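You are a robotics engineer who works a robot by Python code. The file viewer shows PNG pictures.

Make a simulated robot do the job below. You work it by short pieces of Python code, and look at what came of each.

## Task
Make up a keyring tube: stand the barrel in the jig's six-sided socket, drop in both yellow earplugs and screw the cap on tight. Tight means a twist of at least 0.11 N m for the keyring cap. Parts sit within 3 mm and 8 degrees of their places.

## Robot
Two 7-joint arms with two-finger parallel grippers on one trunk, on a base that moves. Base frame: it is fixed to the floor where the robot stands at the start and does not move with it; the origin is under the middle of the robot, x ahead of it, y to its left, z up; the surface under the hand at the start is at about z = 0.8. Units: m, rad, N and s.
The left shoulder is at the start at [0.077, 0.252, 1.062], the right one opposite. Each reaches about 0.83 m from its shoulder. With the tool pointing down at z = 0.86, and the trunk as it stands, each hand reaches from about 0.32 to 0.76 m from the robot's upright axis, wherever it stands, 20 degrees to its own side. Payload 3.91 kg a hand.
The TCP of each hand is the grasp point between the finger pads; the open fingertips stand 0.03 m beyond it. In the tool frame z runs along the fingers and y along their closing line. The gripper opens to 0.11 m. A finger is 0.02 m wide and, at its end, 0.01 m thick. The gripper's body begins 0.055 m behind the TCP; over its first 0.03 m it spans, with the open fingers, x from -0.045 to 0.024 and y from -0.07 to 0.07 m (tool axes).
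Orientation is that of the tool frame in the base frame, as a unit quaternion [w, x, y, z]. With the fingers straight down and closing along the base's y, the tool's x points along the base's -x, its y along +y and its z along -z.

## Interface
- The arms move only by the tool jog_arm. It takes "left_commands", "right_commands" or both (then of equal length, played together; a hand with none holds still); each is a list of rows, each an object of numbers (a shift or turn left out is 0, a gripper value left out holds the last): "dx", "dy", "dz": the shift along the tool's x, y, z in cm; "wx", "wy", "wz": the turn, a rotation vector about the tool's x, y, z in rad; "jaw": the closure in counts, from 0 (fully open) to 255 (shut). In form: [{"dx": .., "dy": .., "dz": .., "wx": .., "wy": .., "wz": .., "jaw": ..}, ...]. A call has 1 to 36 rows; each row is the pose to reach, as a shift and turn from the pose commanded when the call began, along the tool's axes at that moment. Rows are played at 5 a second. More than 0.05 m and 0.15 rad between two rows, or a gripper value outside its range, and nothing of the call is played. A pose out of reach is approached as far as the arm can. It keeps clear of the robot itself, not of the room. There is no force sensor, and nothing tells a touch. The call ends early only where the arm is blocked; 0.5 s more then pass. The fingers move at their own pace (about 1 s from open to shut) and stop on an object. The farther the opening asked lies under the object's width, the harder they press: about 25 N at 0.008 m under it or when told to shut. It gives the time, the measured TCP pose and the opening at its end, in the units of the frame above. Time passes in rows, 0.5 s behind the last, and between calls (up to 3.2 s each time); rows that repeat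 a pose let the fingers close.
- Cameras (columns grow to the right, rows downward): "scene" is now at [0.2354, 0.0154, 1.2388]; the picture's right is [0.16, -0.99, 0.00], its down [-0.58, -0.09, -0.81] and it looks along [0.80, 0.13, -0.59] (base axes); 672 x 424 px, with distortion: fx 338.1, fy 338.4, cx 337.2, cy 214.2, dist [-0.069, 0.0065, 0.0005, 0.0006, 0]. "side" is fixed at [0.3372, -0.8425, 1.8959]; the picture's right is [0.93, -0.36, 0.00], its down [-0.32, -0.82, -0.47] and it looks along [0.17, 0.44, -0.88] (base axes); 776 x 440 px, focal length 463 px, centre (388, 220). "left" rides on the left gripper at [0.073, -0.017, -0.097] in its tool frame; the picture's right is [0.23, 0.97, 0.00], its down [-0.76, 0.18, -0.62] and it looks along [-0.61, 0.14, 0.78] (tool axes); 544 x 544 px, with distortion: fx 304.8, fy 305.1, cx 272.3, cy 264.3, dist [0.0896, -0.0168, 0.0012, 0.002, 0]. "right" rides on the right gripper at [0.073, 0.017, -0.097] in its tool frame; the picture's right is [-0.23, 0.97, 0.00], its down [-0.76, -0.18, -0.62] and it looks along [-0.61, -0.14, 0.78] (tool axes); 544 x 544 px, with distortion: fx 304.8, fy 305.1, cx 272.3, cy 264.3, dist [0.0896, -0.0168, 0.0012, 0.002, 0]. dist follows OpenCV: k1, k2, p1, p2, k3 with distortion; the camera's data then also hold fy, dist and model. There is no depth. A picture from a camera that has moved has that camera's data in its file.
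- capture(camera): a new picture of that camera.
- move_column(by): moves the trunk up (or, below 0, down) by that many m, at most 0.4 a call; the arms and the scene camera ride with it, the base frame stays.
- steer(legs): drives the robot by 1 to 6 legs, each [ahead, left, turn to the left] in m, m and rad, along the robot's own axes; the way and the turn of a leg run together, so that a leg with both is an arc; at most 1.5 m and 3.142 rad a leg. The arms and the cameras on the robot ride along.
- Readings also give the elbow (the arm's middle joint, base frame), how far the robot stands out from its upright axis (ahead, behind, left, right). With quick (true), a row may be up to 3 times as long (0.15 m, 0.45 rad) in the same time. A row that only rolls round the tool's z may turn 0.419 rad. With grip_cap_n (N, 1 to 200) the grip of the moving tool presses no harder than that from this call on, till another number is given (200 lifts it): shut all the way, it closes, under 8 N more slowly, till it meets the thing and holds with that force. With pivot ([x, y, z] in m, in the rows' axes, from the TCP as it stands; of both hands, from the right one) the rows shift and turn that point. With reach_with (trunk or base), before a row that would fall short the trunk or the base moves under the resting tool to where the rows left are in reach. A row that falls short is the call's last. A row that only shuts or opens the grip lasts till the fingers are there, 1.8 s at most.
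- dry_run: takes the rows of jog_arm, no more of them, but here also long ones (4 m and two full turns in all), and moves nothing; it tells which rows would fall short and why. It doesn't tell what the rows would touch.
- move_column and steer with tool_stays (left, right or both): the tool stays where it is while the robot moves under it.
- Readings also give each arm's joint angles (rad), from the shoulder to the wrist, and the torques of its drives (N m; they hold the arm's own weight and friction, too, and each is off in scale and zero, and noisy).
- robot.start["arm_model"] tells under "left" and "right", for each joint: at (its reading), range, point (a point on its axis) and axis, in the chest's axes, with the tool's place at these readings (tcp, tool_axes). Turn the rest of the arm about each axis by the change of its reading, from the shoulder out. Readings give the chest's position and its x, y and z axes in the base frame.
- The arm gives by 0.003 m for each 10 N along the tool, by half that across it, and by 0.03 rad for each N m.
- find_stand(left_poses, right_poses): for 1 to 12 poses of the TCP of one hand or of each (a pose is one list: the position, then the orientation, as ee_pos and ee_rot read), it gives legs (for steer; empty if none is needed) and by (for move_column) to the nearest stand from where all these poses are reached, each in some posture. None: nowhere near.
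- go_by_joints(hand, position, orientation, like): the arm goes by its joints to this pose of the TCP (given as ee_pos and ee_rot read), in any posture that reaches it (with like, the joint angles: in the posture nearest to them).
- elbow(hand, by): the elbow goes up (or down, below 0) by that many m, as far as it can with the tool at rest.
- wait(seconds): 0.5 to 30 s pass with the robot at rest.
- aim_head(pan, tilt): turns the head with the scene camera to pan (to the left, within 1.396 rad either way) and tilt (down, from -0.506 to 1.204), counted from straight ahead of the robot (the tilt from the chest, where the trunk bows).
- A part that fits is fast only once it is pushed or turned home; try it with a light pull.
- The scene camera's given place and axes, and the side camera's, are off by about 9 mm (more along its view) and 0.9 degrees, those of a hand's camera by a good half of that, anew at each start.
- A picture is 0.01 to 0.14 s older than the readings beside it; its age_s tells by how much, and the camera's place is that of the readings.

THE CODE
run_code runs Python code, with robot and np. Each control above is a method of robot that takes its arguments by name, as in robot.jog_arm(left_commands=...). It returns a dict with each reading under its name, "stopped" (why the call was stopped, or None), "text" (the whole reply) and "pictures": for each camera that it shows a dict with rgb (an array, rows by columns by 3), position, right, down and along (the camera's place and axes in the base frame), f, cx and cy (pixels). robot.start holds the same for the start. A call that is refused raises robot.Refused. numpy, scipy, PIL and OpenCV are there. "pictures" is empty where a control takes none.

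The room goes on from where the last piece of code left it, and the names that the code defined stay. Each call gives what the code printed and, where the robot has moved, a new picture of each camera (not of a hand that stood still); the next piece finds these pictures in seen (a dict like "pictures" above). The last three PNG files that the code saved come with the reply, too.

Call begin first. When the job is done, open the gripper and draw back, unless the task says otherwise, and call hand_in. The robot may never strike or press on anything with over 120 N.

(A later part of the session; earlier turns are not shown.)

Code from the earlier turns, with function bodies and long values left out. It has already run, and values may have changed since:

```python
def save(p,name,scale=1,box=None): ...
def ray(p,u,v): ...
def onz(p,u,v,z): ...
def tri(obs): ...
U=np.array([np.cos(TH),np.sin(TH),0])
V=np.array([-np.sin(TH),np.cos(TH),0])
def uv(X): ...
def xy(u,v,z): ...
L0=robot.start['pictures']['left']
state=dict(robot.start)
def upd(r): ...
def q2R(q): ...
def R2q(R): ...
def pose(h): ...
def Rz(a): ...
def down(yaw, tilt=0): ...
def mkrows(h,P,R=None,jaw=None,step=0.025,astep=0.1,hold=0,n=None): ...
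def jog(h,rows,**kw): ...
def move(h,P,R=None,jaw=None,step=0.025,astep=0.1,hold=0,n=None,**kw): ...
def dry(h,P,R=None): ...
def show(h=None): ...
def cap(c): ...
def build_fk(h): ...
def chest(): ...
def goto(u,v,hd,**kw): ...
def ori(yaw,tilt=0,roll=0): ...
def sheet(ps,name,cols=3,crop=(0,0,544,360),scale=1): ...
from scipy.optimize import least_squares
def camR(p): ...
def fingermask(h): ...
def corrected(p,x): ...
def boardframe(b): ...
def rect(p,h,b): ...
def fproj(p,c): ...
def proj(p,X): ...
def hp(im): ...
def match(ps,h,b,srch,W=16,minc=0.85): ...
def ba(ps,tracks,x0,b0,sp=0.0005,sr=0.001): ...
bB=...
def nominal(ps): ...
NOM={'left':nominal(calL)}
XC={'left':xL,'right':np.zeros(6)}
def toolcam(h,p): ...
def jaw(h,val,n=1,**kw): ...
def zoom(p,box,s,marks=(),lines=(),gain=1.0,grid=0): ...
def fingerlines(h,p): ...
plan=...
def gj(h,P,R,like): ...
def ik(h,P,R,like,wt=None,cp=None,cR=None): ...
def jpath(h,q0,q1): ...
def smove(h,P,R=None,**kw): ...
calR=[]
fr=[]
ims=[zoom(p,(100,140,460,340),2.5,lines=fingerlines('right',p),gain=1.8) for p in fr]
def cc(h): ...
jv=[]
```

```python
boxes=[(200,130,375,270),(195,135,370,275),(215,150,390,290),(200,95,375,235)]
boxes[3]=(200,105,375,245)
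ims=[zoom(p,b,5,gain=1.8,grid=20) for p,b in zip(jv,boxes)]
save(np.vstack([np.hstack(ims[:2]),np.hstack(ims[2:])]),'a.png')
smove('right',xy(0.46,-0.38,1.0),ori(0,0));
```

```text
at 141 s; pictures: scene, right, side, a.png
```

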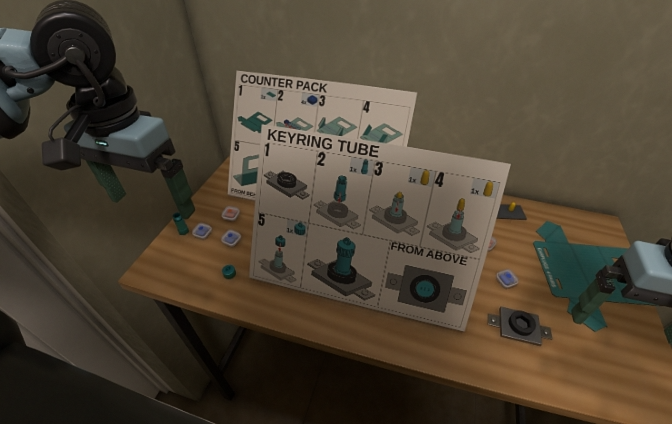

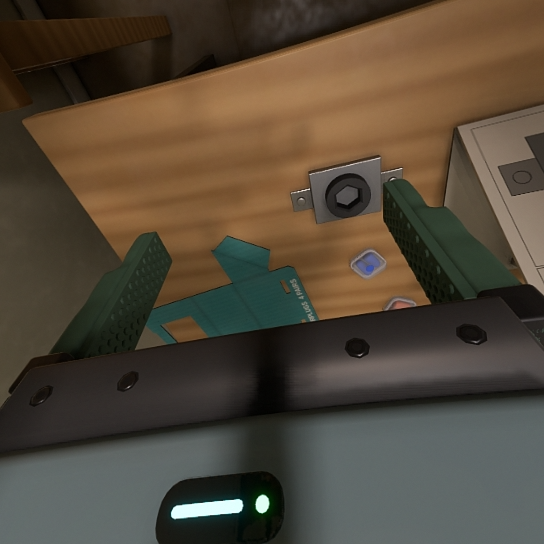

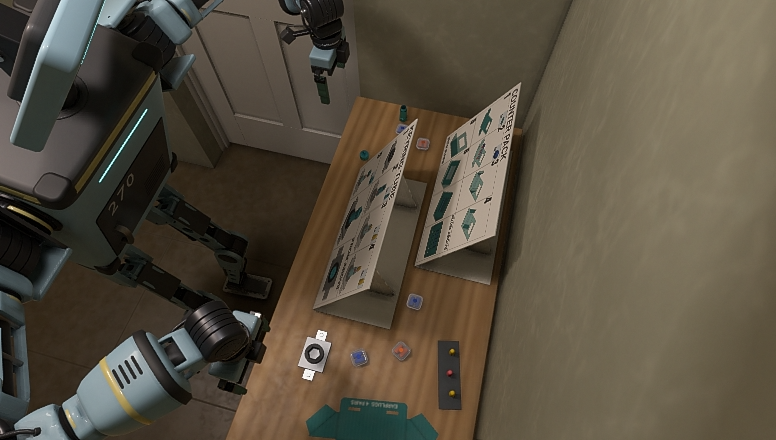

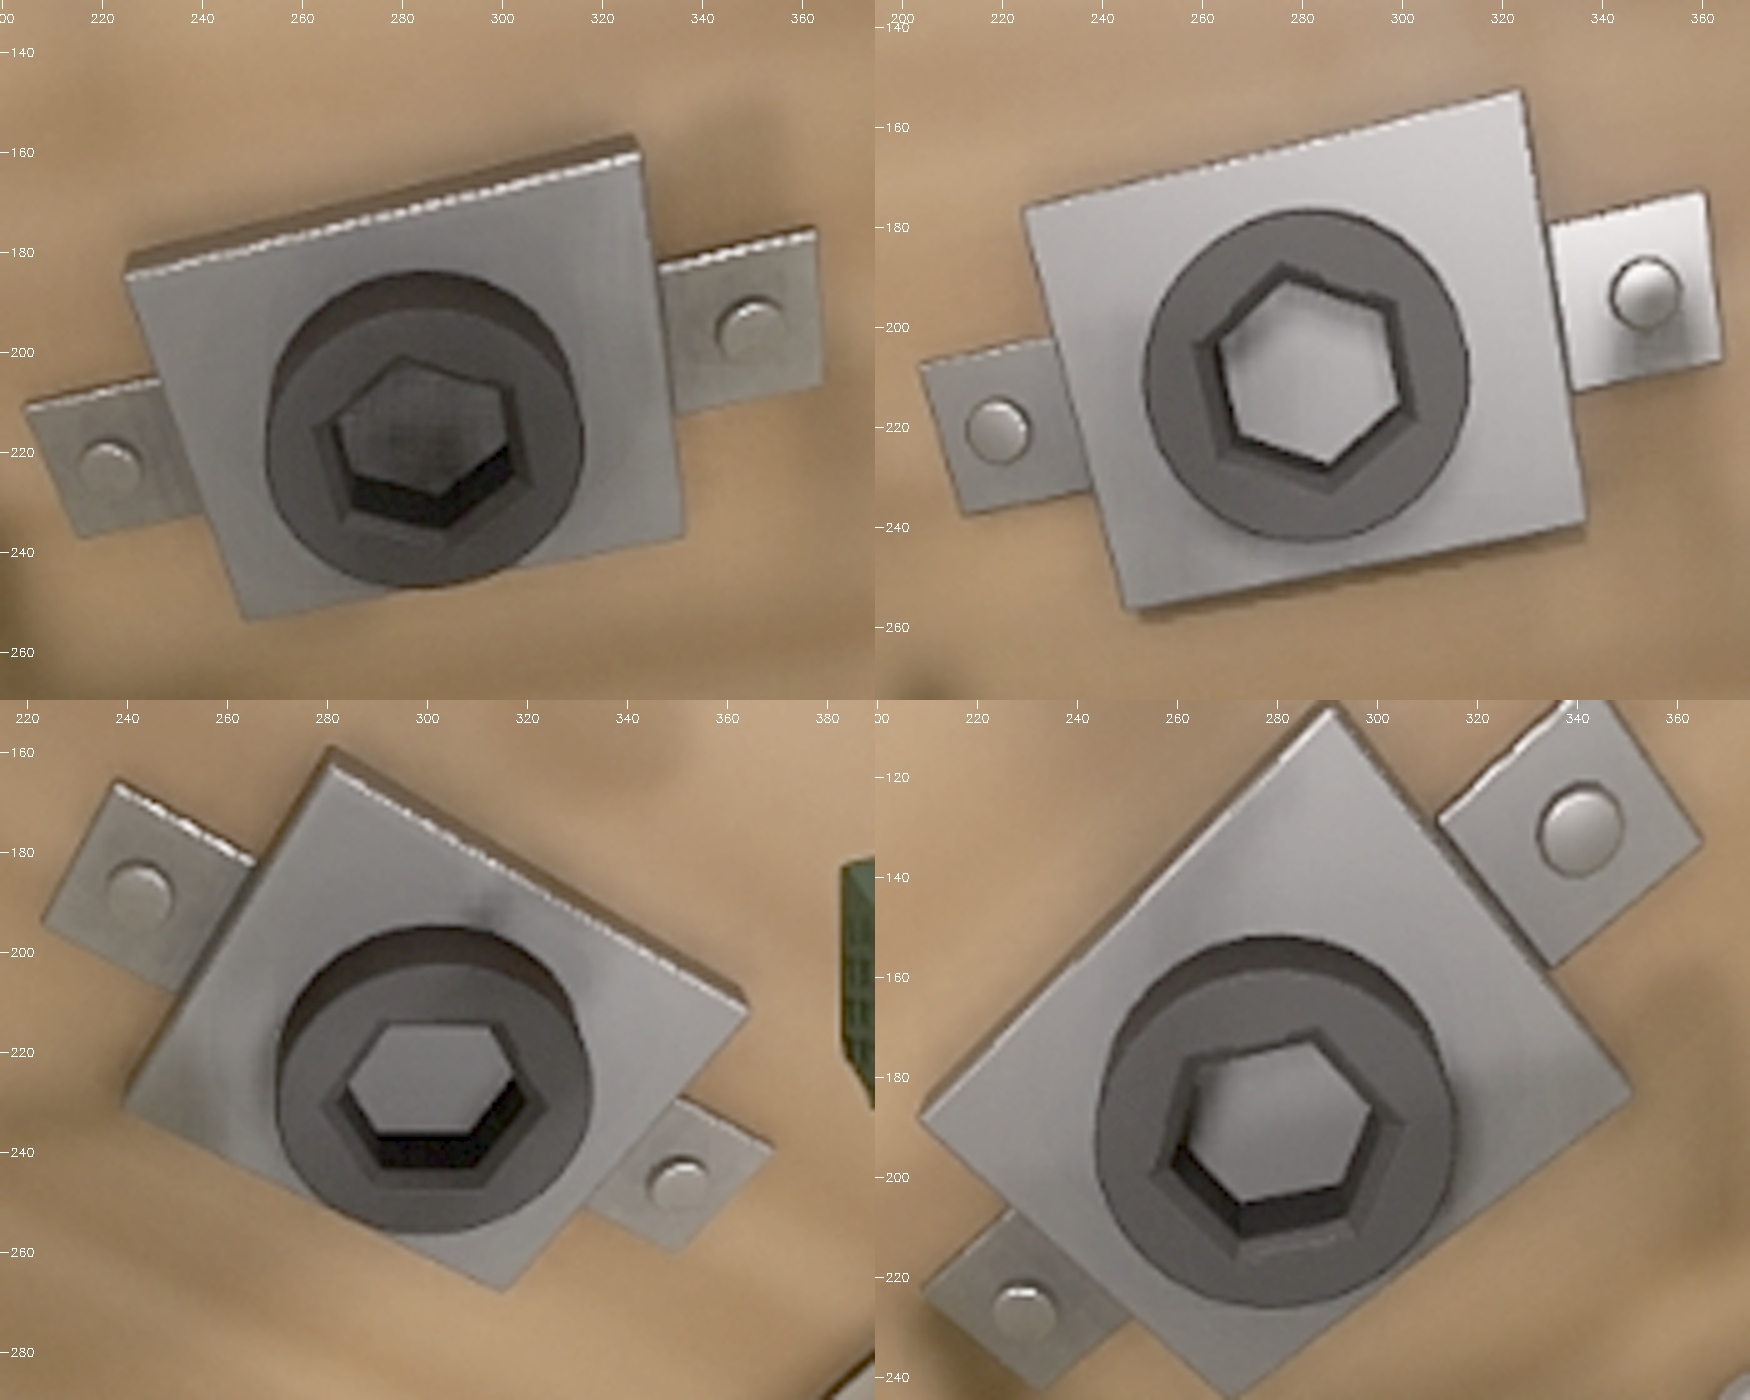

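```python
def unz(i,X,Y,boxes,s=5,W=875,H=700):
    b=boxes[i];return (b[0]+(X-(i%2)*W+0.5)/s-0.5,b[1]+(Y-(i//2)*H+0.5)/s-0.5)
pts={'c_near_right':[(124,277),(1022,208),(331,767),(919,1118)],
 'c_near_left':[(640,153),(1522,89),(750,1013),(1330,708)],
 'c_far_left':[(686,535),(1586,522),(502,1292),(1633,1092)],
 'c_far_right':[(245,620),(1126,609),(122,1104),(1234,1401)],
 'riv_r':[(110,470),(998,431),(140,896),(1025,1311)],
 'riv_l':[(751,329),(1645,293),(678,1183),(1580,830)],
 'ringtop':[(425,448),(1307,375),(435,1099),(1276,1139)],
 'hexbot_far':[(437,497),(1329,466),(376,1134),(1343,1184)],
 'hexbot_farleft':[(508,442),(1401,400),(484,1133),(1372,1109)],
 'hexbot_farright':[(350,474),(1238,436),(345,1083),(1241,1205)],
 'hexmid_far':[(441,529),None,(381,1168),(1345,1219)],
 'hexmid_farright':[(351,503),None,(343,1106),(1238,1241)],
 'hextop_farright':[(341,523),(1216,459),(322,1104),(1236,1263)],
 'hextop_farleft':[(531,486),(1418,418),(487,1189),(1405,1123)],
}
JP={}
for k,l in pts.items():
    X,e=tri([(jv[i],*unz(i,*a,boxes)) for i,a in enumerate(l) if a]);JP[k]=uv(X);print(k,uv(X),np.round(np.array(e)*1000,2))
```

```text
c_near_right [ 0.5054 -0.3501  0.8111] [1.29 0.4  0.72 0.63]
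c_near_left [ 0.5052 -0.2817  0.8111] [1.18 0.61 0.83 0.49]
c_far_left [ 0.5639 -0.2816  0.8109] [0.94 0.69 0.72 0.72]
c_far_right [ 0.5642 -0.3502  0.8102] [1.4  0.15 0.81 1.21]
riv_r [ 0.5345 -0.3626  0.8082] [1.34 0.39 0.8  0.76]
riv_l [ 0.5346 -0.2691  0.8073] [1.14 0.61 0.86 0.73]
ringtop [ 0.5341 -0.3155  0.8213] [1.22 0.27 0.67 0.87]
hexbot_far [ 0.5483 -0.316   0.8118] [1.59 0.54 0.92 0.8 ]
hexbot_farleft [ 0.5396 -0.3045  0.8162] [1.67 1.32 2.21 1.88]
hexbot_farright [ 0.5402 -0.3267  0.8159] [2.47 1.21 1.59 0.92]
hexmid_far [ 0.5474 -0.3159  0.8219] [1.4  0.62 1.09]
hexmid_farright [ 0.5396 -0.327   0.824 ] [1.85 0.82 1.16]
hextop_farright [ 0.5421 -0.3294  0.8235] [1.19 0.57 0.95 1.06]
hextop_farleft [ 0.5419 -0.3021  0.8241] [1.48 0.59 1.04 0.91]
at 141 s; pictures: none, as the robot has not moved
```

```python
smove('right',xy(0.43,-0.36,1.05),ori(0,0))
smove('left',xy(0.44,0.31,1.03),ori(0,0));show()
goto(0.09,-0.1,0);show()
p=cc('left');save(zoom(p,(100,80,460,340),3,gain=1.4,grid=20),'a.png')
```

```text
left uv [0.4393 0.3101 1.0301] yaw_t 0.1 z-axis [ 0.0019  0.0006 -1.    ] open 0.1098 elbow uv [0.1698 0.4613 1.2223] q [2.211, 1.29, -1.834, 1.902, -1.491, 1.557, -2.534]
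right uv [ 0.4299 -0.3601  1.0505] yaw_t 0.2 z-axis [-0.0013 -0.0025 -1.    ] open 0.1098 elbow uv [ 0.2553 -0.6162  1.2466] q [2.178, 0.967, -1.737, 2.047, -1.421, 1.548, -2.084]
base uv [ 0.0013 -0.1011] head_t -0.2 chest [ 0.0305 -0.1031  1.2024] t 143.1
left uv [0.5229 0.3122 1.031 ] yaw_t 0.2 z-axis [ 0.0019  0.0006 -1.    ] open 0.1098 elbow uv [0.2562 0.4633 1.2211] q [2.211, 1.29, -1.834, 1.902, -1.492, 1.557, -2.534]
right uv [ 0.5172 -0.357   1.0515] yaw_t 0.3 z-axis [-0.0032 -0.0031 -1.    ] open 0.1098 elbow uv [ 0.3439 -0.6123  1.2461] q [2.178, 0.967, -1.737, 2.047, -1.421, 1.548, -2.084]
base uv [ 0.091  -0.0997] head_t -0.2 chest [ 0.1159 -0.1017  1.2031] t 144.8
at 145 s; pictures: scene, right, left, side, a.png
```

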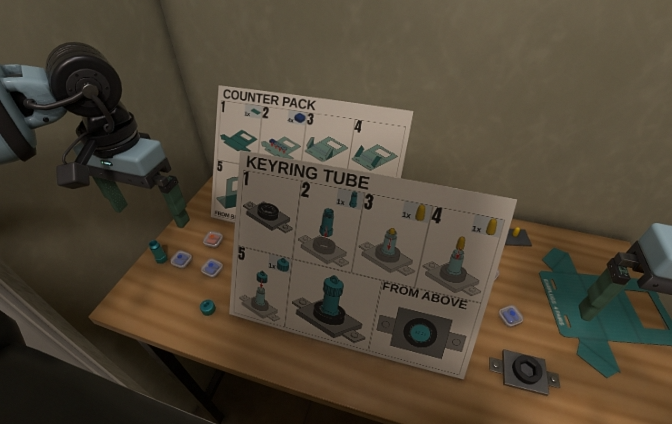

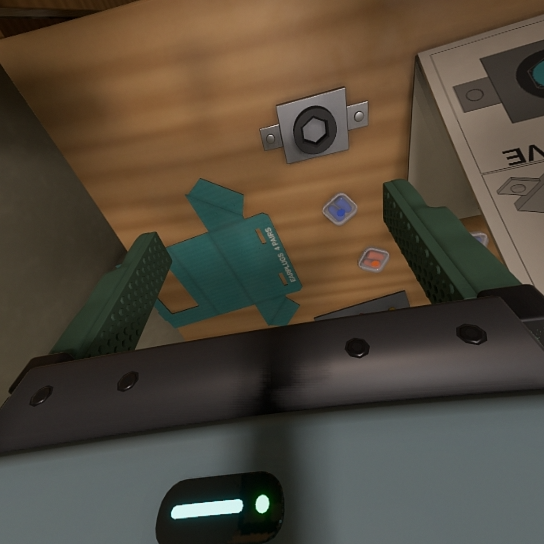

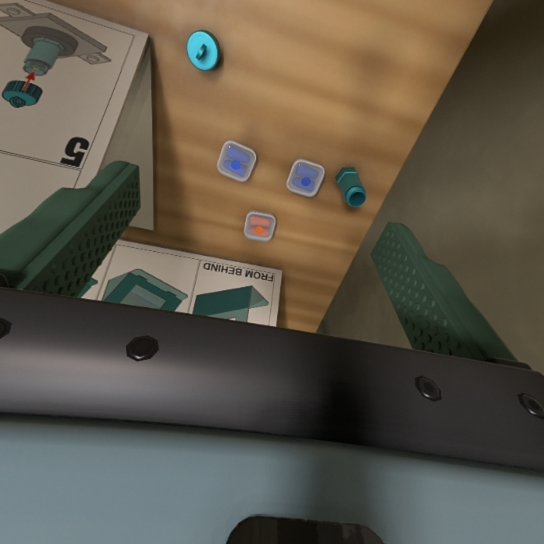

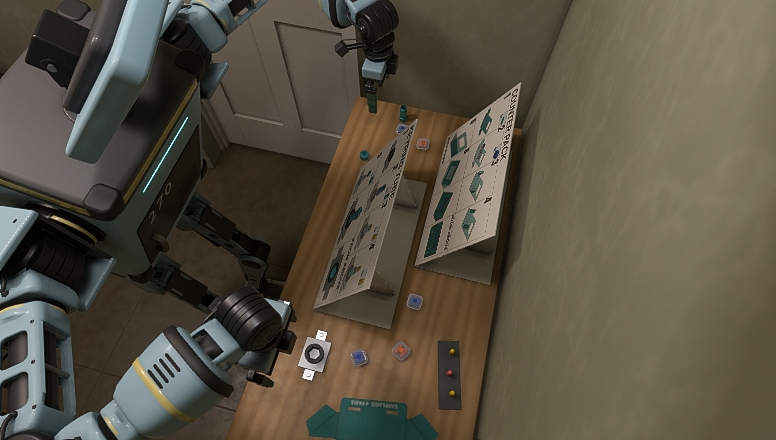

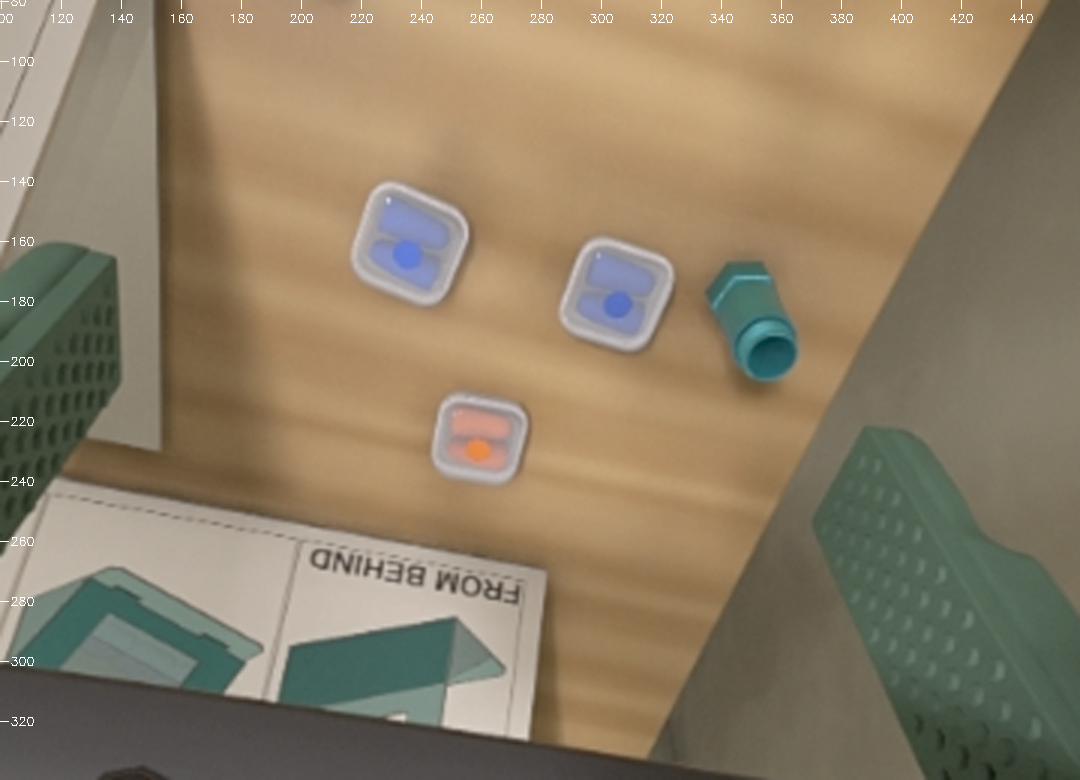

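```python
q=corrected(L0,XC['left']);print('wall corner',uv(onz(q,243,107,0)),uv(onz(q,270,135,0)))
print('barrel foot',uv(onz(p,348,177,0.805)),'case',uv(onz(p,305,177,0.815)),uv(onz(p,236,161,0.815)),'cap',uv(onz(p,203,50,0.82)))
print('table left edge',uv(onz(p,449,80,0.804)),uv(onz(p,316,332,0.804)))
bv=[]
for u,v,z,y,t in [(0.545,0.40,0.93,0,0),(0.555,0.39,0.90,45,0),(0.565,0.39,0.90,75,0),(0.55,0.405,0.89,0,10)]:
    if smove('left',xy(u,v,z),ori(y,t),hold=2): bv.append(cc('left'));show('left')
sheet(bv,'b.png',cols=2,scale=1.6)
```

```text
wall corner [0.405  0.5391 0.    ] [0.3936 0.66   0.    ]
barrel foot [0.5628 0.4102 0.805 ] case [0.5697 0.3628 0.815 ] [0.5703 0.2893 0.815 ] cap [0.4882 0.2497 0.82  ]
table left edge [0.4619 0.4611 0.804 ] [0.8202 0.4623 0.804 ]
left uv [0.549  0.398  0.9284] yaw_t 0.2 z-axis [ 0.0006 -0.0019 -1.    ] open 0.1098 elbow uv [0.2543 0.4617 1.1928] q [1.995, 1.299, -1.888, 1.616, -1.562, 1.318, -2.822]
base uv [ 0.0913 -0.0997] head_t -0.2 chest [ 0.117  -0.1024  1.2022] t 147.2
left uv [0.5525 0.389  0.9003] yaw_t 44.9 z-axis [-0.0028  0.0002 -1.    ] open 0.1098 elbow uv [0.2678 0.4586 1.1897] q [1.97, 1.255, -1.937, 1.592, -1.564, 1.248, -2.023]
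base uv [ 0.0913 -0.0997] head_t -0.2 chest [ 0.1176 -0.1016  1.2007] t 149.3
left uv [0.5651 0.3908 0.9007] yaw_t 74.7 z-axis [ 0.0016 -0.0011 -1.    ] open 0.1098 elbow uv [0.2794 0.4532 1.191 ] q [1.965, 1.216, -1.941, 1.532, -1.543, 1.239, -1.524]
base uv [ 0.0913 -0.0997] head_t -0.2 chest [ 0.1166 -0.1008  1.2019] t 151.0
left uv [0.55   0.4053 0.8899] yaw_t 0.0 z-axis [ 0.177   0.0028 -0.9842] open 0.1098 elbow uv [0.2355 0.4681 1.1871] q [1.911, 1.358, -1.922, 1.676, -1.681, 1.045, -2.782]
base uv [ 0.0913 -0.0997] head_t -0.2 chest [ 0.1162 -0.1015  1.2039] t 154.4
at 154 s; pictures: scene, left, side, b.png
```

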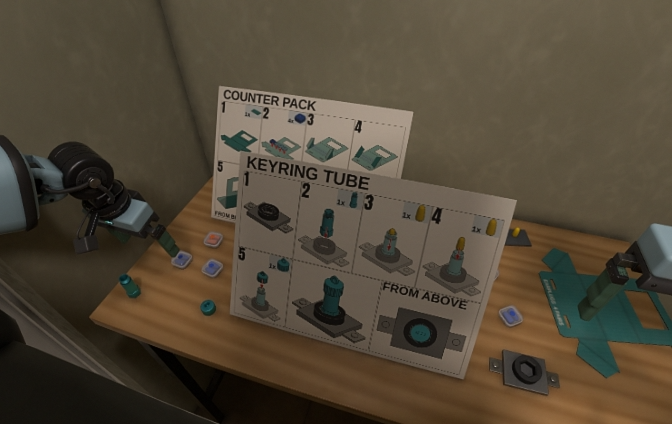

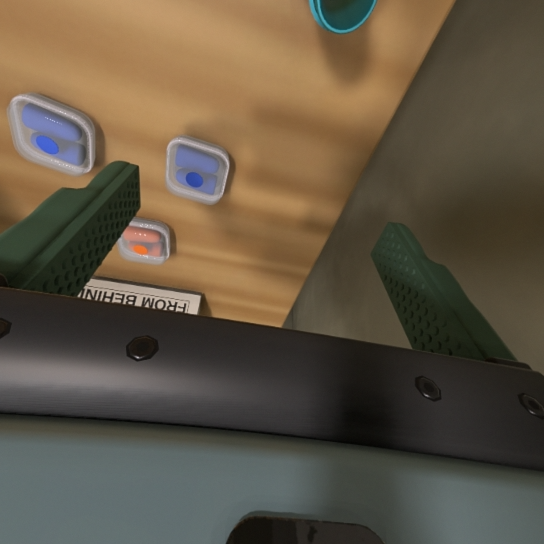

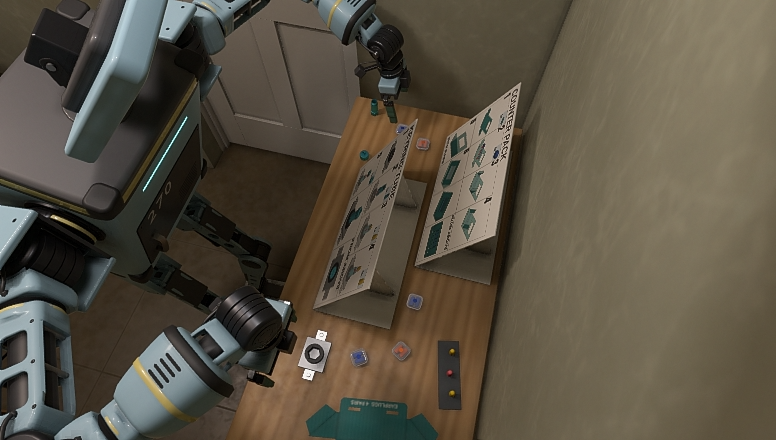

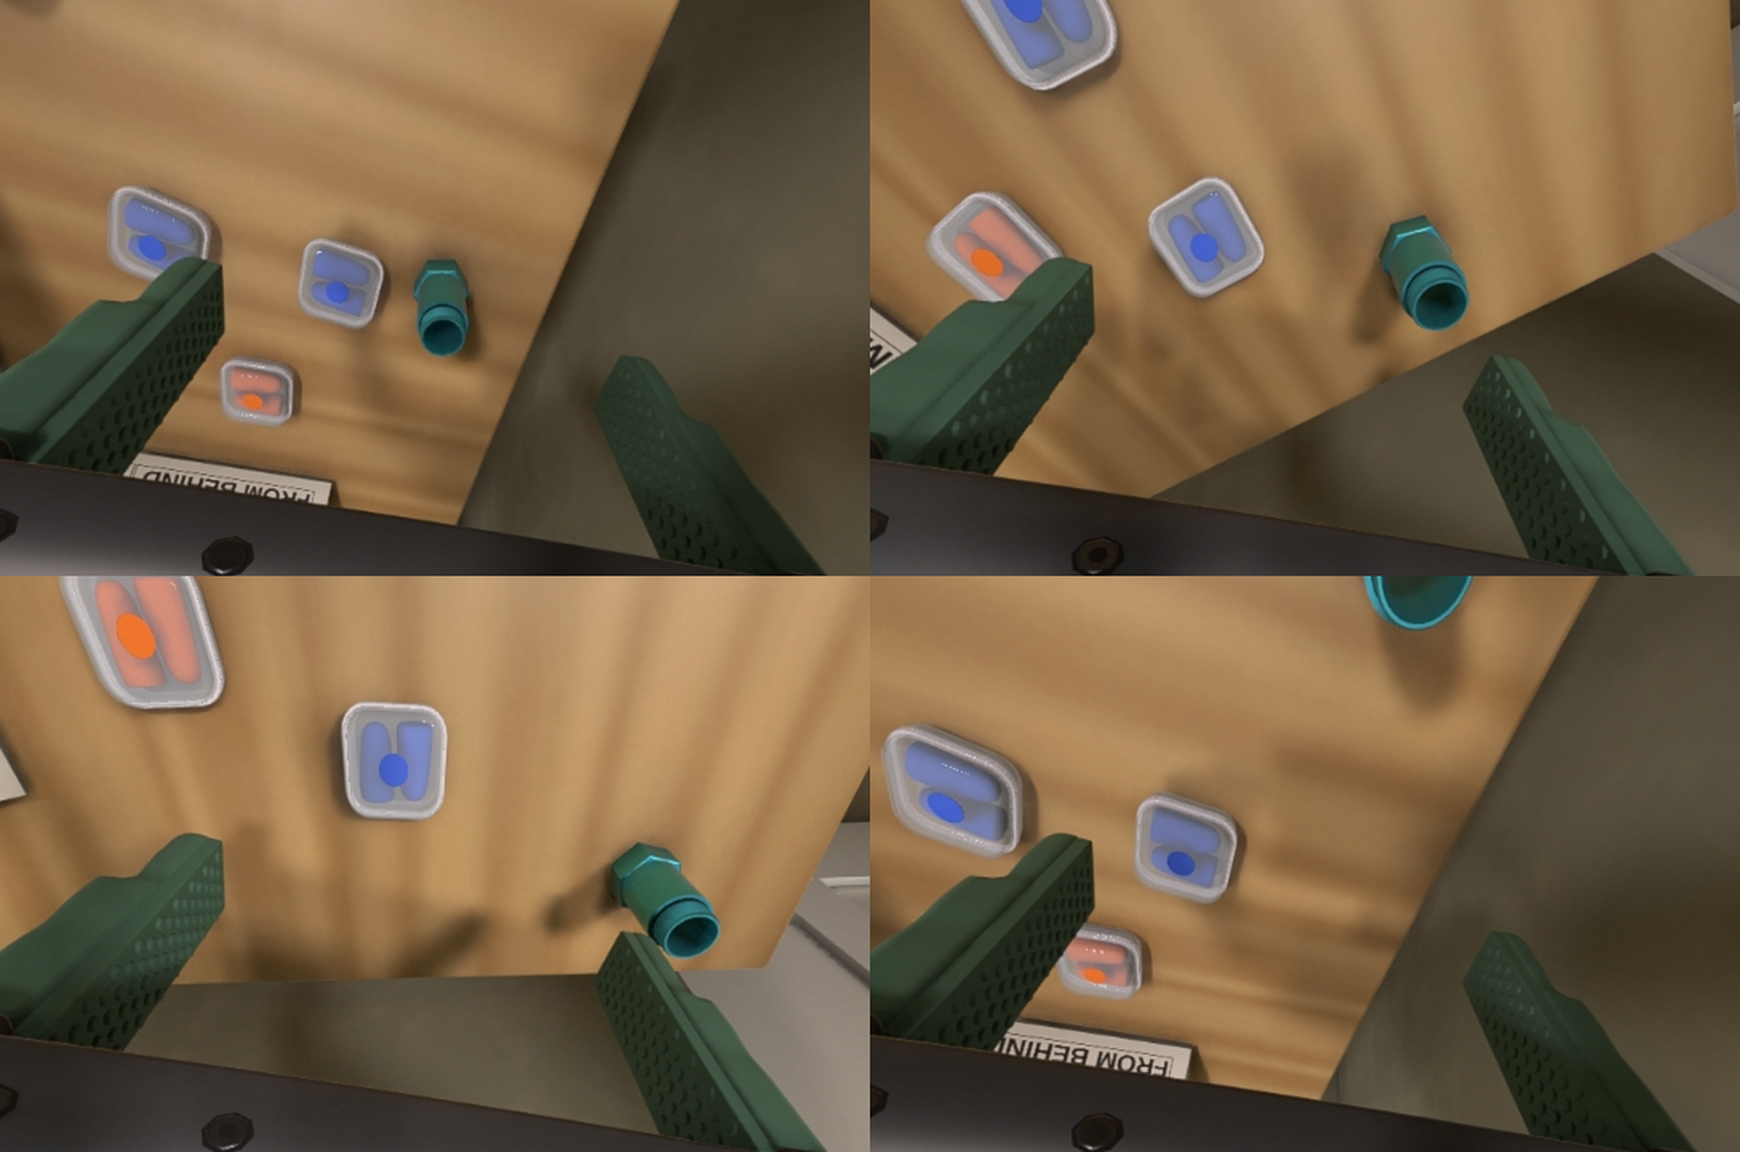

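```python
print('top from first two views',[uv(a) if i==0 else a for i,a in enumerate(tri([(p,356.3,198.2),(bv[0],443/1.6,335/1.6)]))])
for i,(a,b) in enumerate([((441,282),(443,335)),((1414-870,250),(1439-870,304)),((645,875-576),(691,935-576))]):
    print(i,'foot',uv(onz(bv[i],a[0]/1.6,a[1]/1.6,0.81)),'top at .865',uv(onz(bv[i],b[0]/1.6,b[1]/1.6,0.865)))
print('case',[uv(onz(bv[i],a/1.6,b/1.6,0.82)) for i,(a,b) in enumerate([(338,292),(1204-870,248),(393,770-576),(1181-870,863-576)])])
print('now (scene)',uv(onz(seen['scene'],133,293,0.805)),'side',uv(onz(seen['side'],374,112,0.805)))
save(zoom(seen['scene'],(40,150,260,340),5,gain=1.5,grid=20),'a.png')
save(zoom(seen['side'],(330,40,450,170),7,gain=1.5,grid=20),'b.png')
```

```text
top from first two views [array([0.5638, 0.4085, 0.856 ]), [np.float64(0.0007642900227788105), np.float64(0.0007642900227788315)]]
0 foot [0.5629 0.4083 0.81  ] top at .865 [0.5599 0.4075 0.865 ]
1 foot [0.5109 0.4079 0.81  ] top at .865 [0.5116 0.4031 0.865 ]
2 foot [0.4778 0.4073 0.81  ] top at .865 [0.4838 0.4016 0.865 ]
case [array([0.5741, 0.3645, 0.82  ]), array([0.5743, 0.3638, 0.82  ]), array([0.5743, 0.3628, 0.82  ]), array([0.5715, 0.3646, 0.82  ])]
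now (scene) [0.4987 0.4287 0.805 ] side [0.485  0.4256 0.805 ]
at 154 s; pictures: a.png, b.png
```

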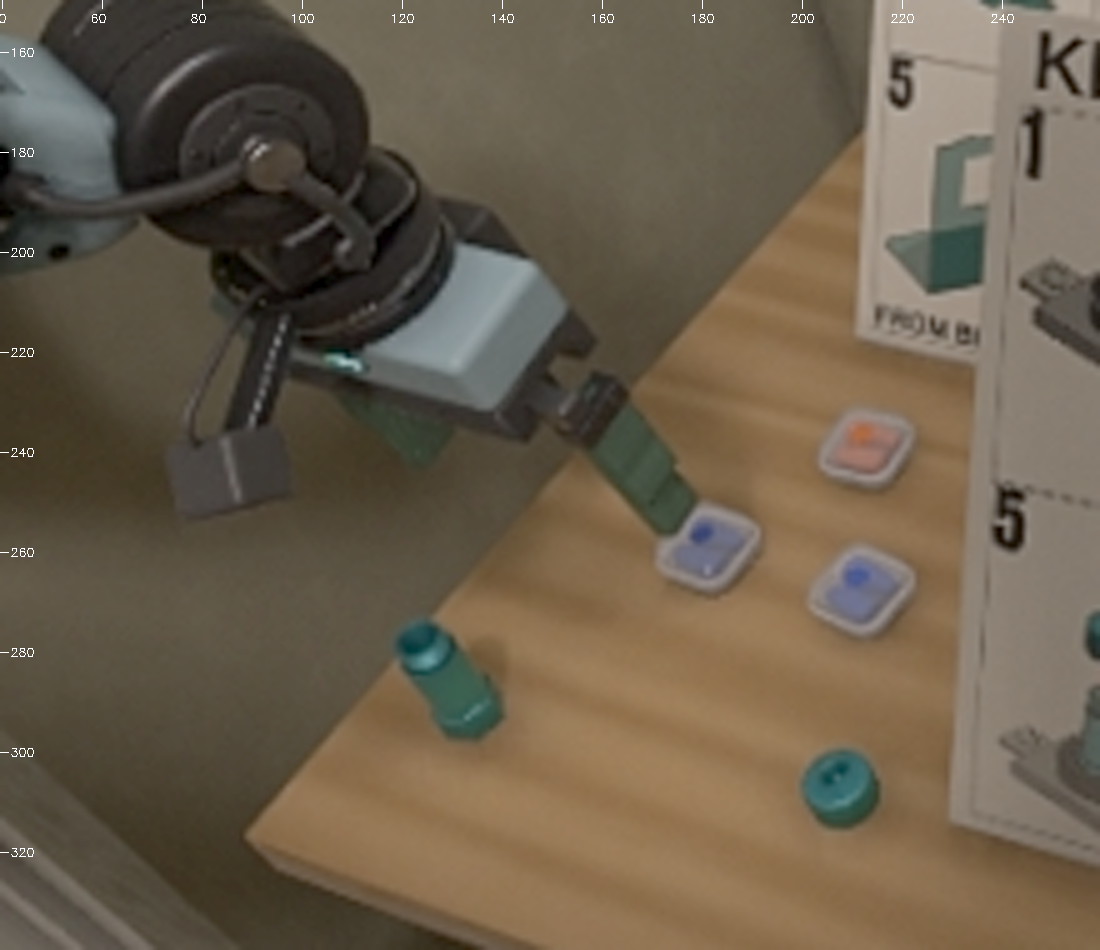

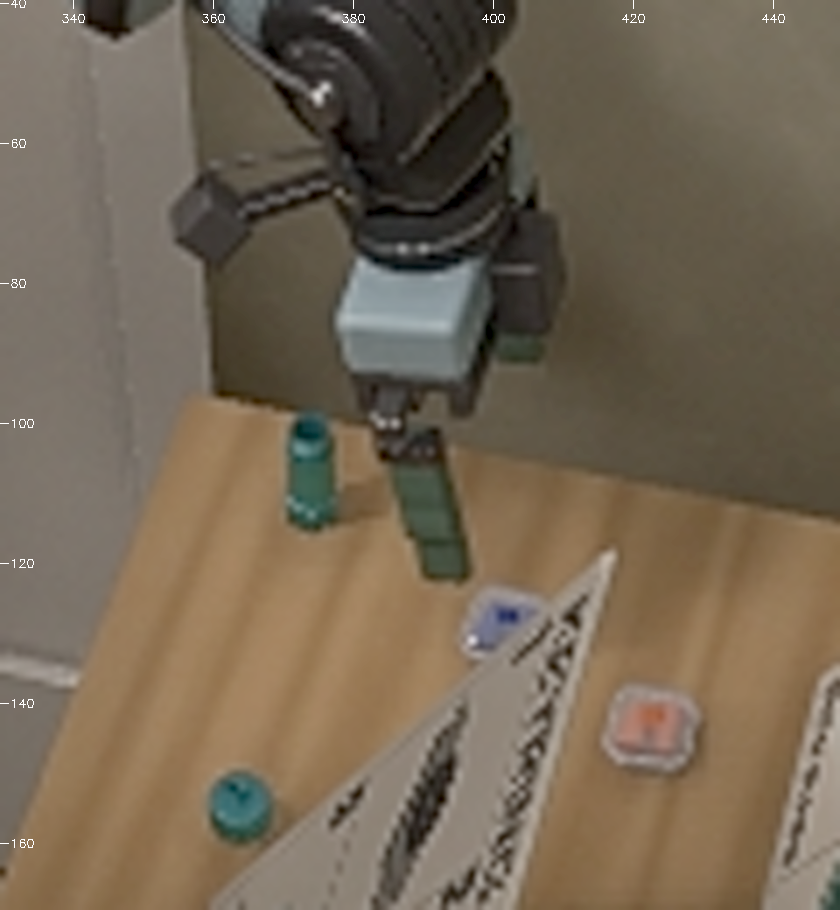

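```python
smove('left',xy(0.54,0.405,0.95),ori(0,5))
smove('left',xy(0.47,0.40,0.95),ori(0,0),hold=2);show('left')
a=cc('left');upd(robot.wait(seconds=3));b=cc('left')
print(np.abs(a['rgb'].astype(int)-b['rgb']).max())
save(np.hstack([zoom(x,(180,80,400,280),4,gain=1.4,grid=20) for x in(a,b)]),'a.png')
```

```text
left uv [0.4706 0.3982 0.9493] yaw_t -0.1 z-axis [ 0.0025 -0.0013 -1.    ] open 0.1098 elbow uv [0.1751 0.484  1.1934] q [1.988, 1.539, -1.813, 1.904, -1.627, 1.403, -2.768]
base uv [ 0.0914 -0.0997] head_t -0.2 chest [ 0.1164 -0.1015  1.2038] t 156.6
68
at 160 s; pictures: scene, left, side, a.png
```

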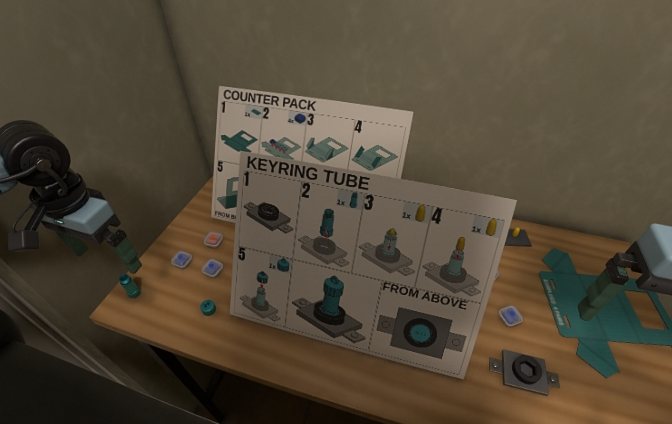

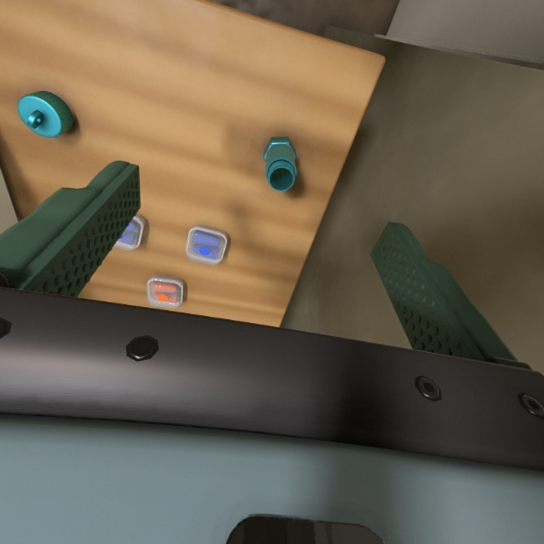

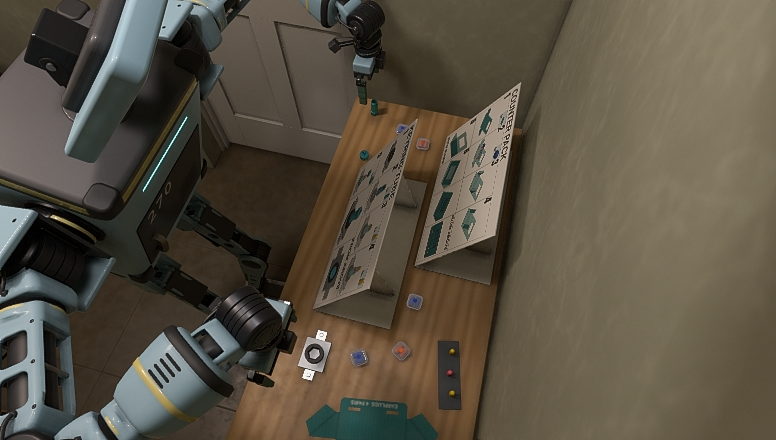

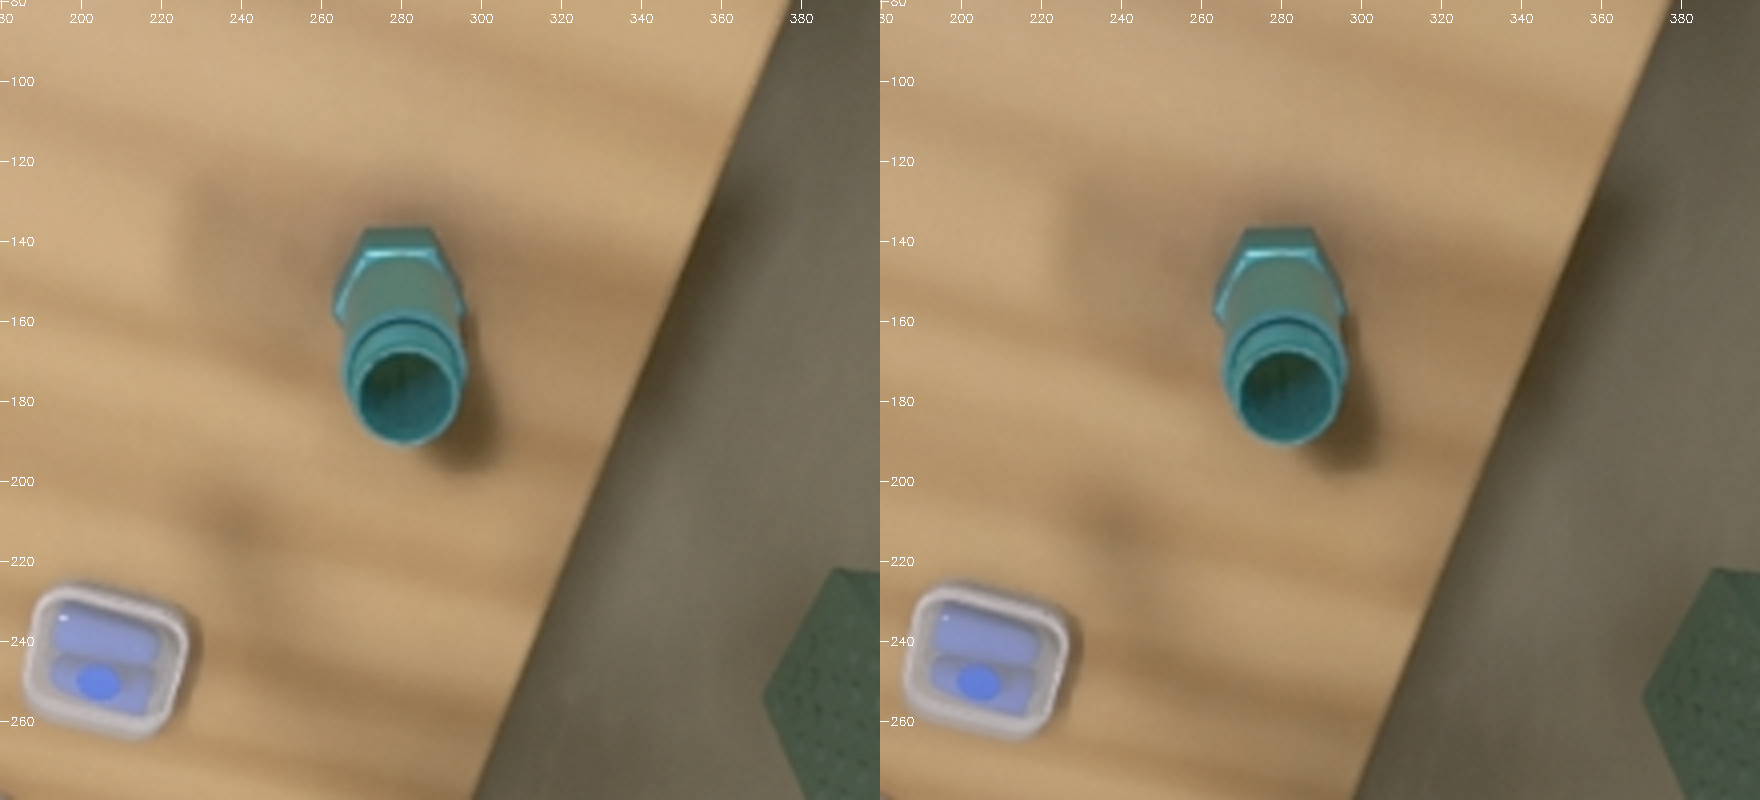

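```python
bv2=[b]
for u,v,z,y,t in [(0.465,0.37,0.915,70,0),(0.45,0.38,0.915,35,15),(0.445,0.40,0.905,5,25)]:
    if smove('left',xy(u,v,z),ori(y,t),hold=2): bv2.append(cc('left'));show('left')
def around(p,X,w=50,h=50):
    c=proj(p,X)[0].round().astype(int);x0=int(np.clip(c[0]-w,0,544-2*w));y0=int(np.clip(c[1]-h,0,544-2*h));return (x0,y0,x0+2*w,y0+2*h)
boxes=[around(p,xy(0.477,0.407,0.835)) for p in bv2];print(boxes)
def grid4(ims,name): save(np.vstack([np.hstack(ims[:2]),np.hstack(ims[2:])]),name)
grid4([zoom(p,b_,7,gain=1.5,grid=20) for p,b_ in zip(bv2,boxes)],'a.png')
```

```text
left uv [0.4651 0.3712 0.9164] yaw_t 69.7 z-axis [-0.0088  0.0017 -1.    ] open 0.1098 elbow uv [0.1876 0.4798 1.1868] q [1.848, 1.499, -1.778, 1.955, -1.681, 1.321, -1.449]
base uv [ 0.0913 -0.0997] head_t -0.2 chest [ 0.1162 -0.1014  1.2039] t 162.9
left uv [0.4504 0.3801 0.9118] yaw_t 35.1 z-axis [ 0.2182  0.1481 -0.9646] open 0.1098 elbow uv [0.1455 0.4853 1.1886] q [1.78, 1.63, -1.773, 2.168, -2.028, 1.19, -1.874]
base uv [ 0.0913 -0.0997] head_t -0.2 chest [ 0.1161 -0.1015  1.2039] t 165.0
left uv [0.4444 0.3992 0.9071] yaw_t 4.8 z-axis [ 0.4165  0.0461 -0.908 ] open 0.1098 elbow uv [0.0963 0.4835 1.2008] q [1.691, 1.782, -1.78, 2.168, -2.075, 0.829, -2.475]
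base uv [ 0.0913 -0.0997] head_t -0.2 chest [ 0.1162 -0.1014  1.2039] t 166.7
[(227, 115, 327, 215), (204, 175, 304, 275), (219, 145, 319, 245), (223, 126, 323, 226)]
at 167 s; pictures: scene, left, side, a.png
```

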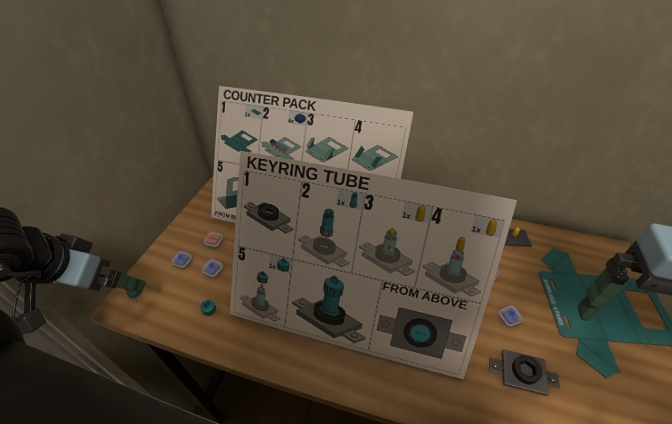

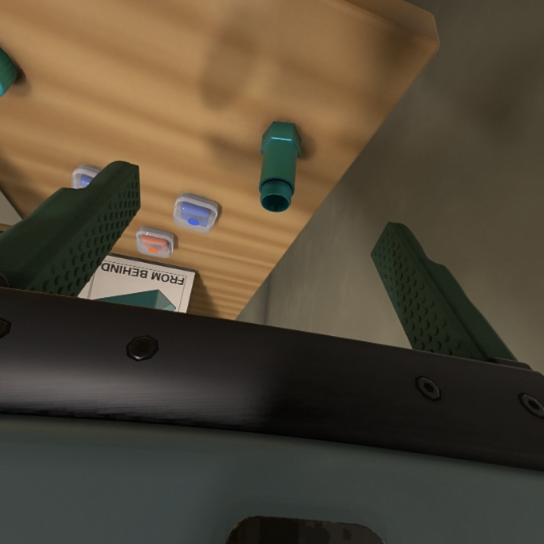

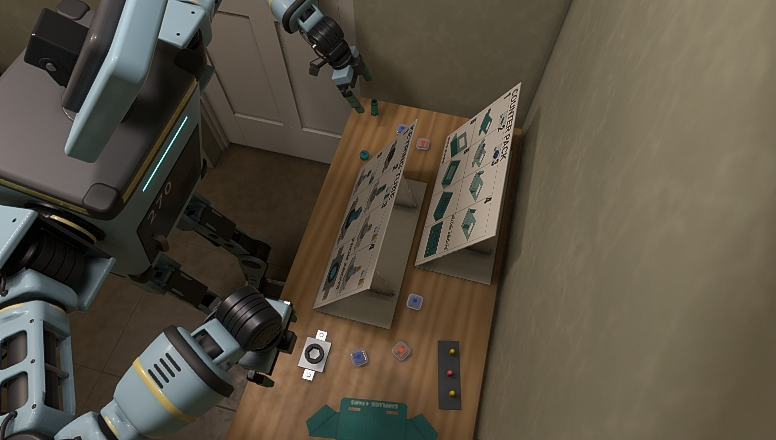

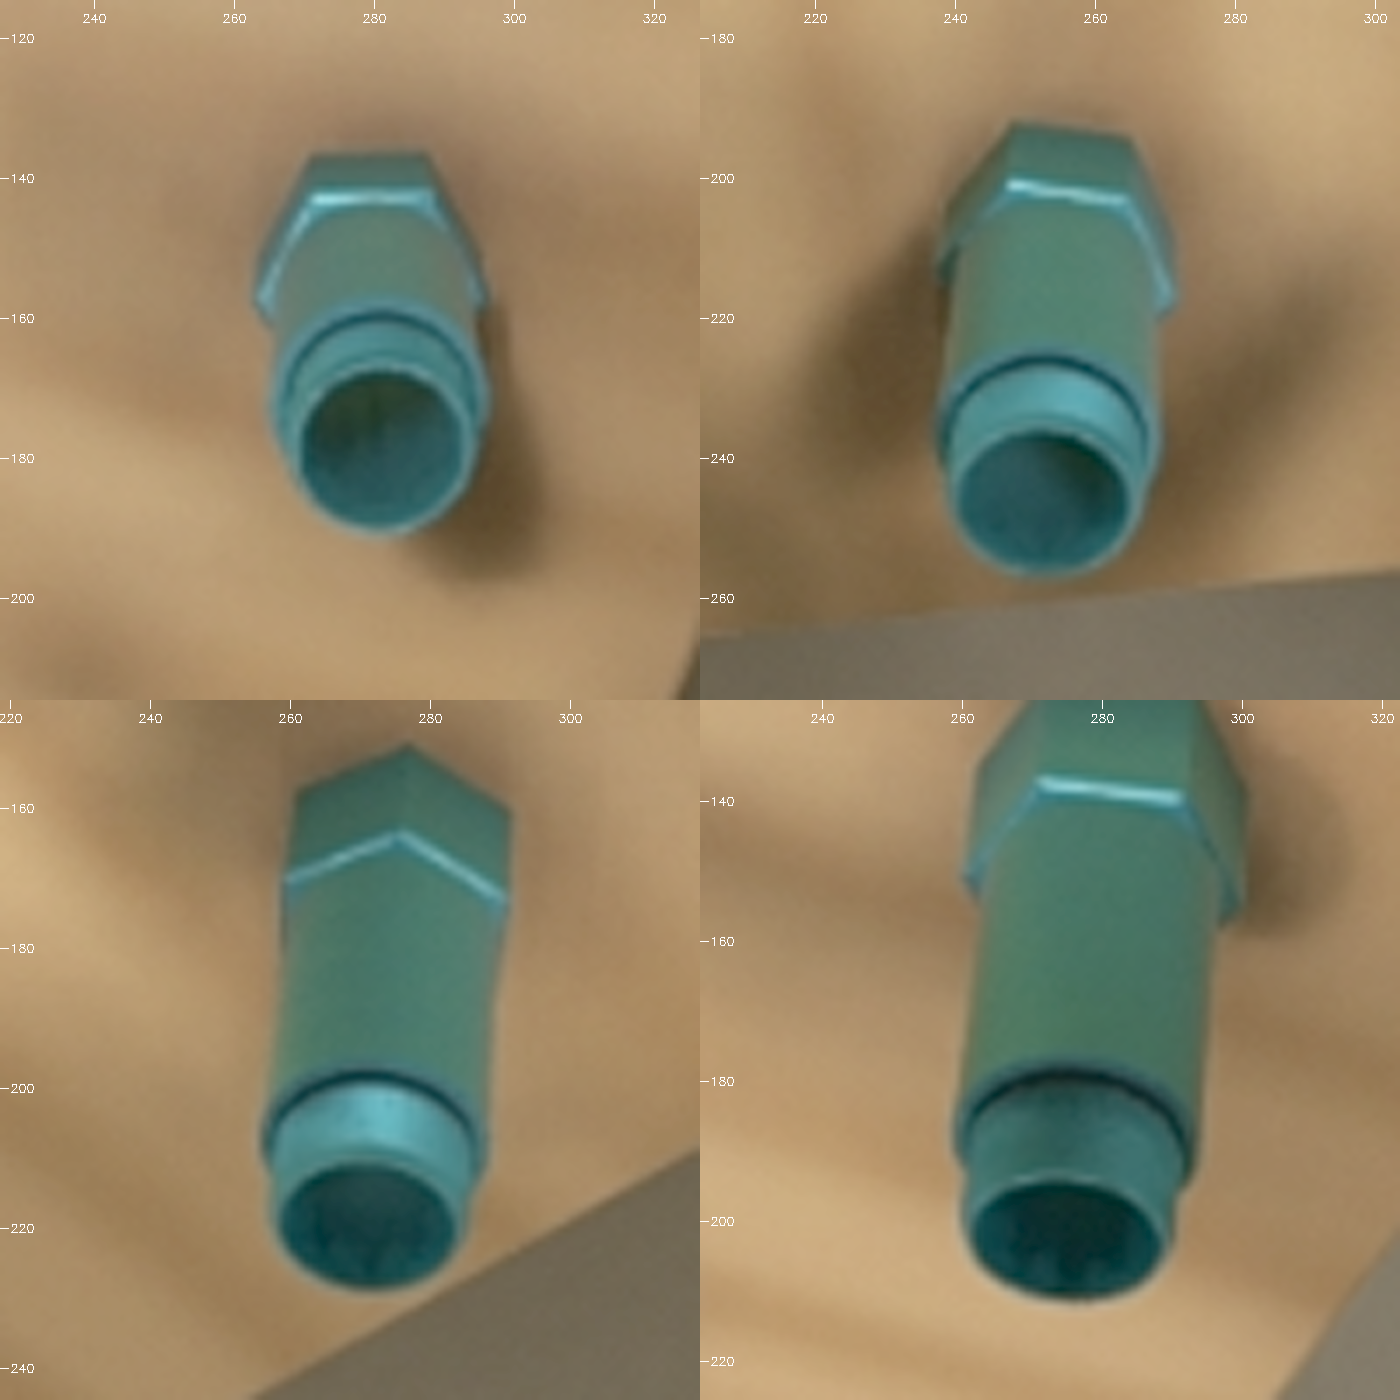

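```python
def circ(c,r,n=73,e1=None,e2=None):
    e1=U if e1 is None else e1;e2=V if e2 is None else e2
    t=np.linspace(0,2*np.pi,n);return np.array(c)+r*(np.cos(t)[:,None]*e1+np.sin(t)[:,None]*e2)
def hexa(c,r,a,e1=None,e2=None):
    e1=U if e1 is None else e1;e2=V if e2 is None else e2
    t=a+np.arange(7)*np.pi/3;return np.array(c)+r*(np.cos(t)[:,None]*e1+np.sin(t)[:,None]*e2)
def dpoly(pl,q):
    a=pl[:-1];d=pl[1:]-a;t=np.clip(((q-a)*d).sum(1)/(d*d).sum(1),0,1);e=q-(a+d*t[:,None]);i=np.argmin((e*e).sum(1))
    return np.sign(d[i,0]*e[i,1]-d[i,1]*e[i,0])*np.linalg.norm(e[i])
def dvert(pl,q):
    e=pl-q;return e[np.argmin((e*e).sum(1))]
uz=lambda i,X,Y:np.array(unz(i,X,Y,boxes,7,700,700))
picks=[dict(inner=[(382,372),(301,447),(462,447),(380,523)],outer=[(380,535),(290,460)],hexbot=[(309,153),(429,151)],hextop=[(314,200),(432,195),(259,299),(487,298)],sh=[(382,312),(290,360),(474,362)],body=[(269,400),(489,395)]),
 dict(inner=[(1044,432),(957,502),(1130,502),(1044,568)],outer=[(1044,578)],hexbot=[(1011,119),(1131,135)],hextop=[(1009,185),(1128,202),(1173,301)],sh=[(1046,353),(965,393),(1130,397)],body=[(933,435),(1161,435)]),
 dict(inner=[(370,1164),(281,1220),(458,1225),(370,1286)],outer=[(370,1295)],hexbot=[(408,743),(297,793),(512,810)],hextop=[(401,835),(286,883),(506,903)],sh=[(366,1070),(280,1110),(460,1113)],body=[(260,1140),(488,1150)]),
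 dict(inner=[(1065,1183),(972,1235),(1162,1243),(1070,1296)],outer=[(1072,1304)],hexbot=[(977,768),(1248,795)],hextop=[(1040,783),(1181,798),(967,879),(1240,913)],sh=[(1075,1068),(975,1115),(1178,1125)],body=[(952,1135),(1198,1160)])]
def bmodel(m):
    u,v,z0,Rh,a,hh,H,ri,ro,hs,rs,rb=m;c=lambda h:xy(u,v,z0+h)
    return dict(inner=circ(c(H),ri),outer=circ(c(H),ro),hexbot=hexa(c(0),Rh,a),hextop=hexa(c(hh),Rh-0.0003,a),sh=circ(c(hs),rs),body=circ(c(hs),rb))
def f(z):
    M=bmodel(z[:12]);e=z[12:].reshape(4,3);r=[]
    for i,pk in enumerate(picks):
        for k,l in pk.items():
            pl=proj(bv2[i],M[k]+e[i])
            for a in l:
                r+=list(dvert(pl,uz(i,*a))) if k.startswith('hex') else [dpoly(pl,uz(i,*a))]
    return np.concatenate([np.array(r)/0.3,e.ravel()/0.0006])
s=least_squares(f,np.array([0.477,0.407,0.803,0.0125,np.radians(20),0.012,0.053,0.0075,0.0085,0.043,0.009,0.01]+[0]*12),x_scale=0.001)
BM=s.x[:12];print(dict(zip('u,v,z0,Rh,a,hh,H,ri,ro,hs,rs,rb'.split(','),BM.round(4))),np.degrees(BM[4]),np.std(s.fun)*0.3,s.x[12:]*1000)
grid4([zoom(p,b_,7,gain=1.5,lines=[proj(p,l+s.x[12+3*i:15+3*i]) for l in bmodel(BM).values()]) for i,(p,b_) in enumerate(zip(bv2,boxes))],'a.png')
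```

```text
{'u': np.float64(0.4776), 'v': np.float64(0.4101), 'z0': np.float64(0.8016), 'Rh': np.float64(0.0125), 'a': np.float64(0.7777), 'hh': np.float64(0.014), 'H': np.float64(0.0526), 'ri': np.float64(0.0076), 'ro': np.float64(0.0085), 'hs': np.float64(0.0432), 'rs': np.float64(0.0094), 'rb': np.float64(0.0104)} 44.56069530138352 0.2863644957048727 [ 0.155  -0.6538 -0.0756  0.3921  0.0245  0.4571 -0.1463  0.7732 -0.0287 -0.4008 -0.1439 -0.3527]
at 167 s; pictures: a.png
```

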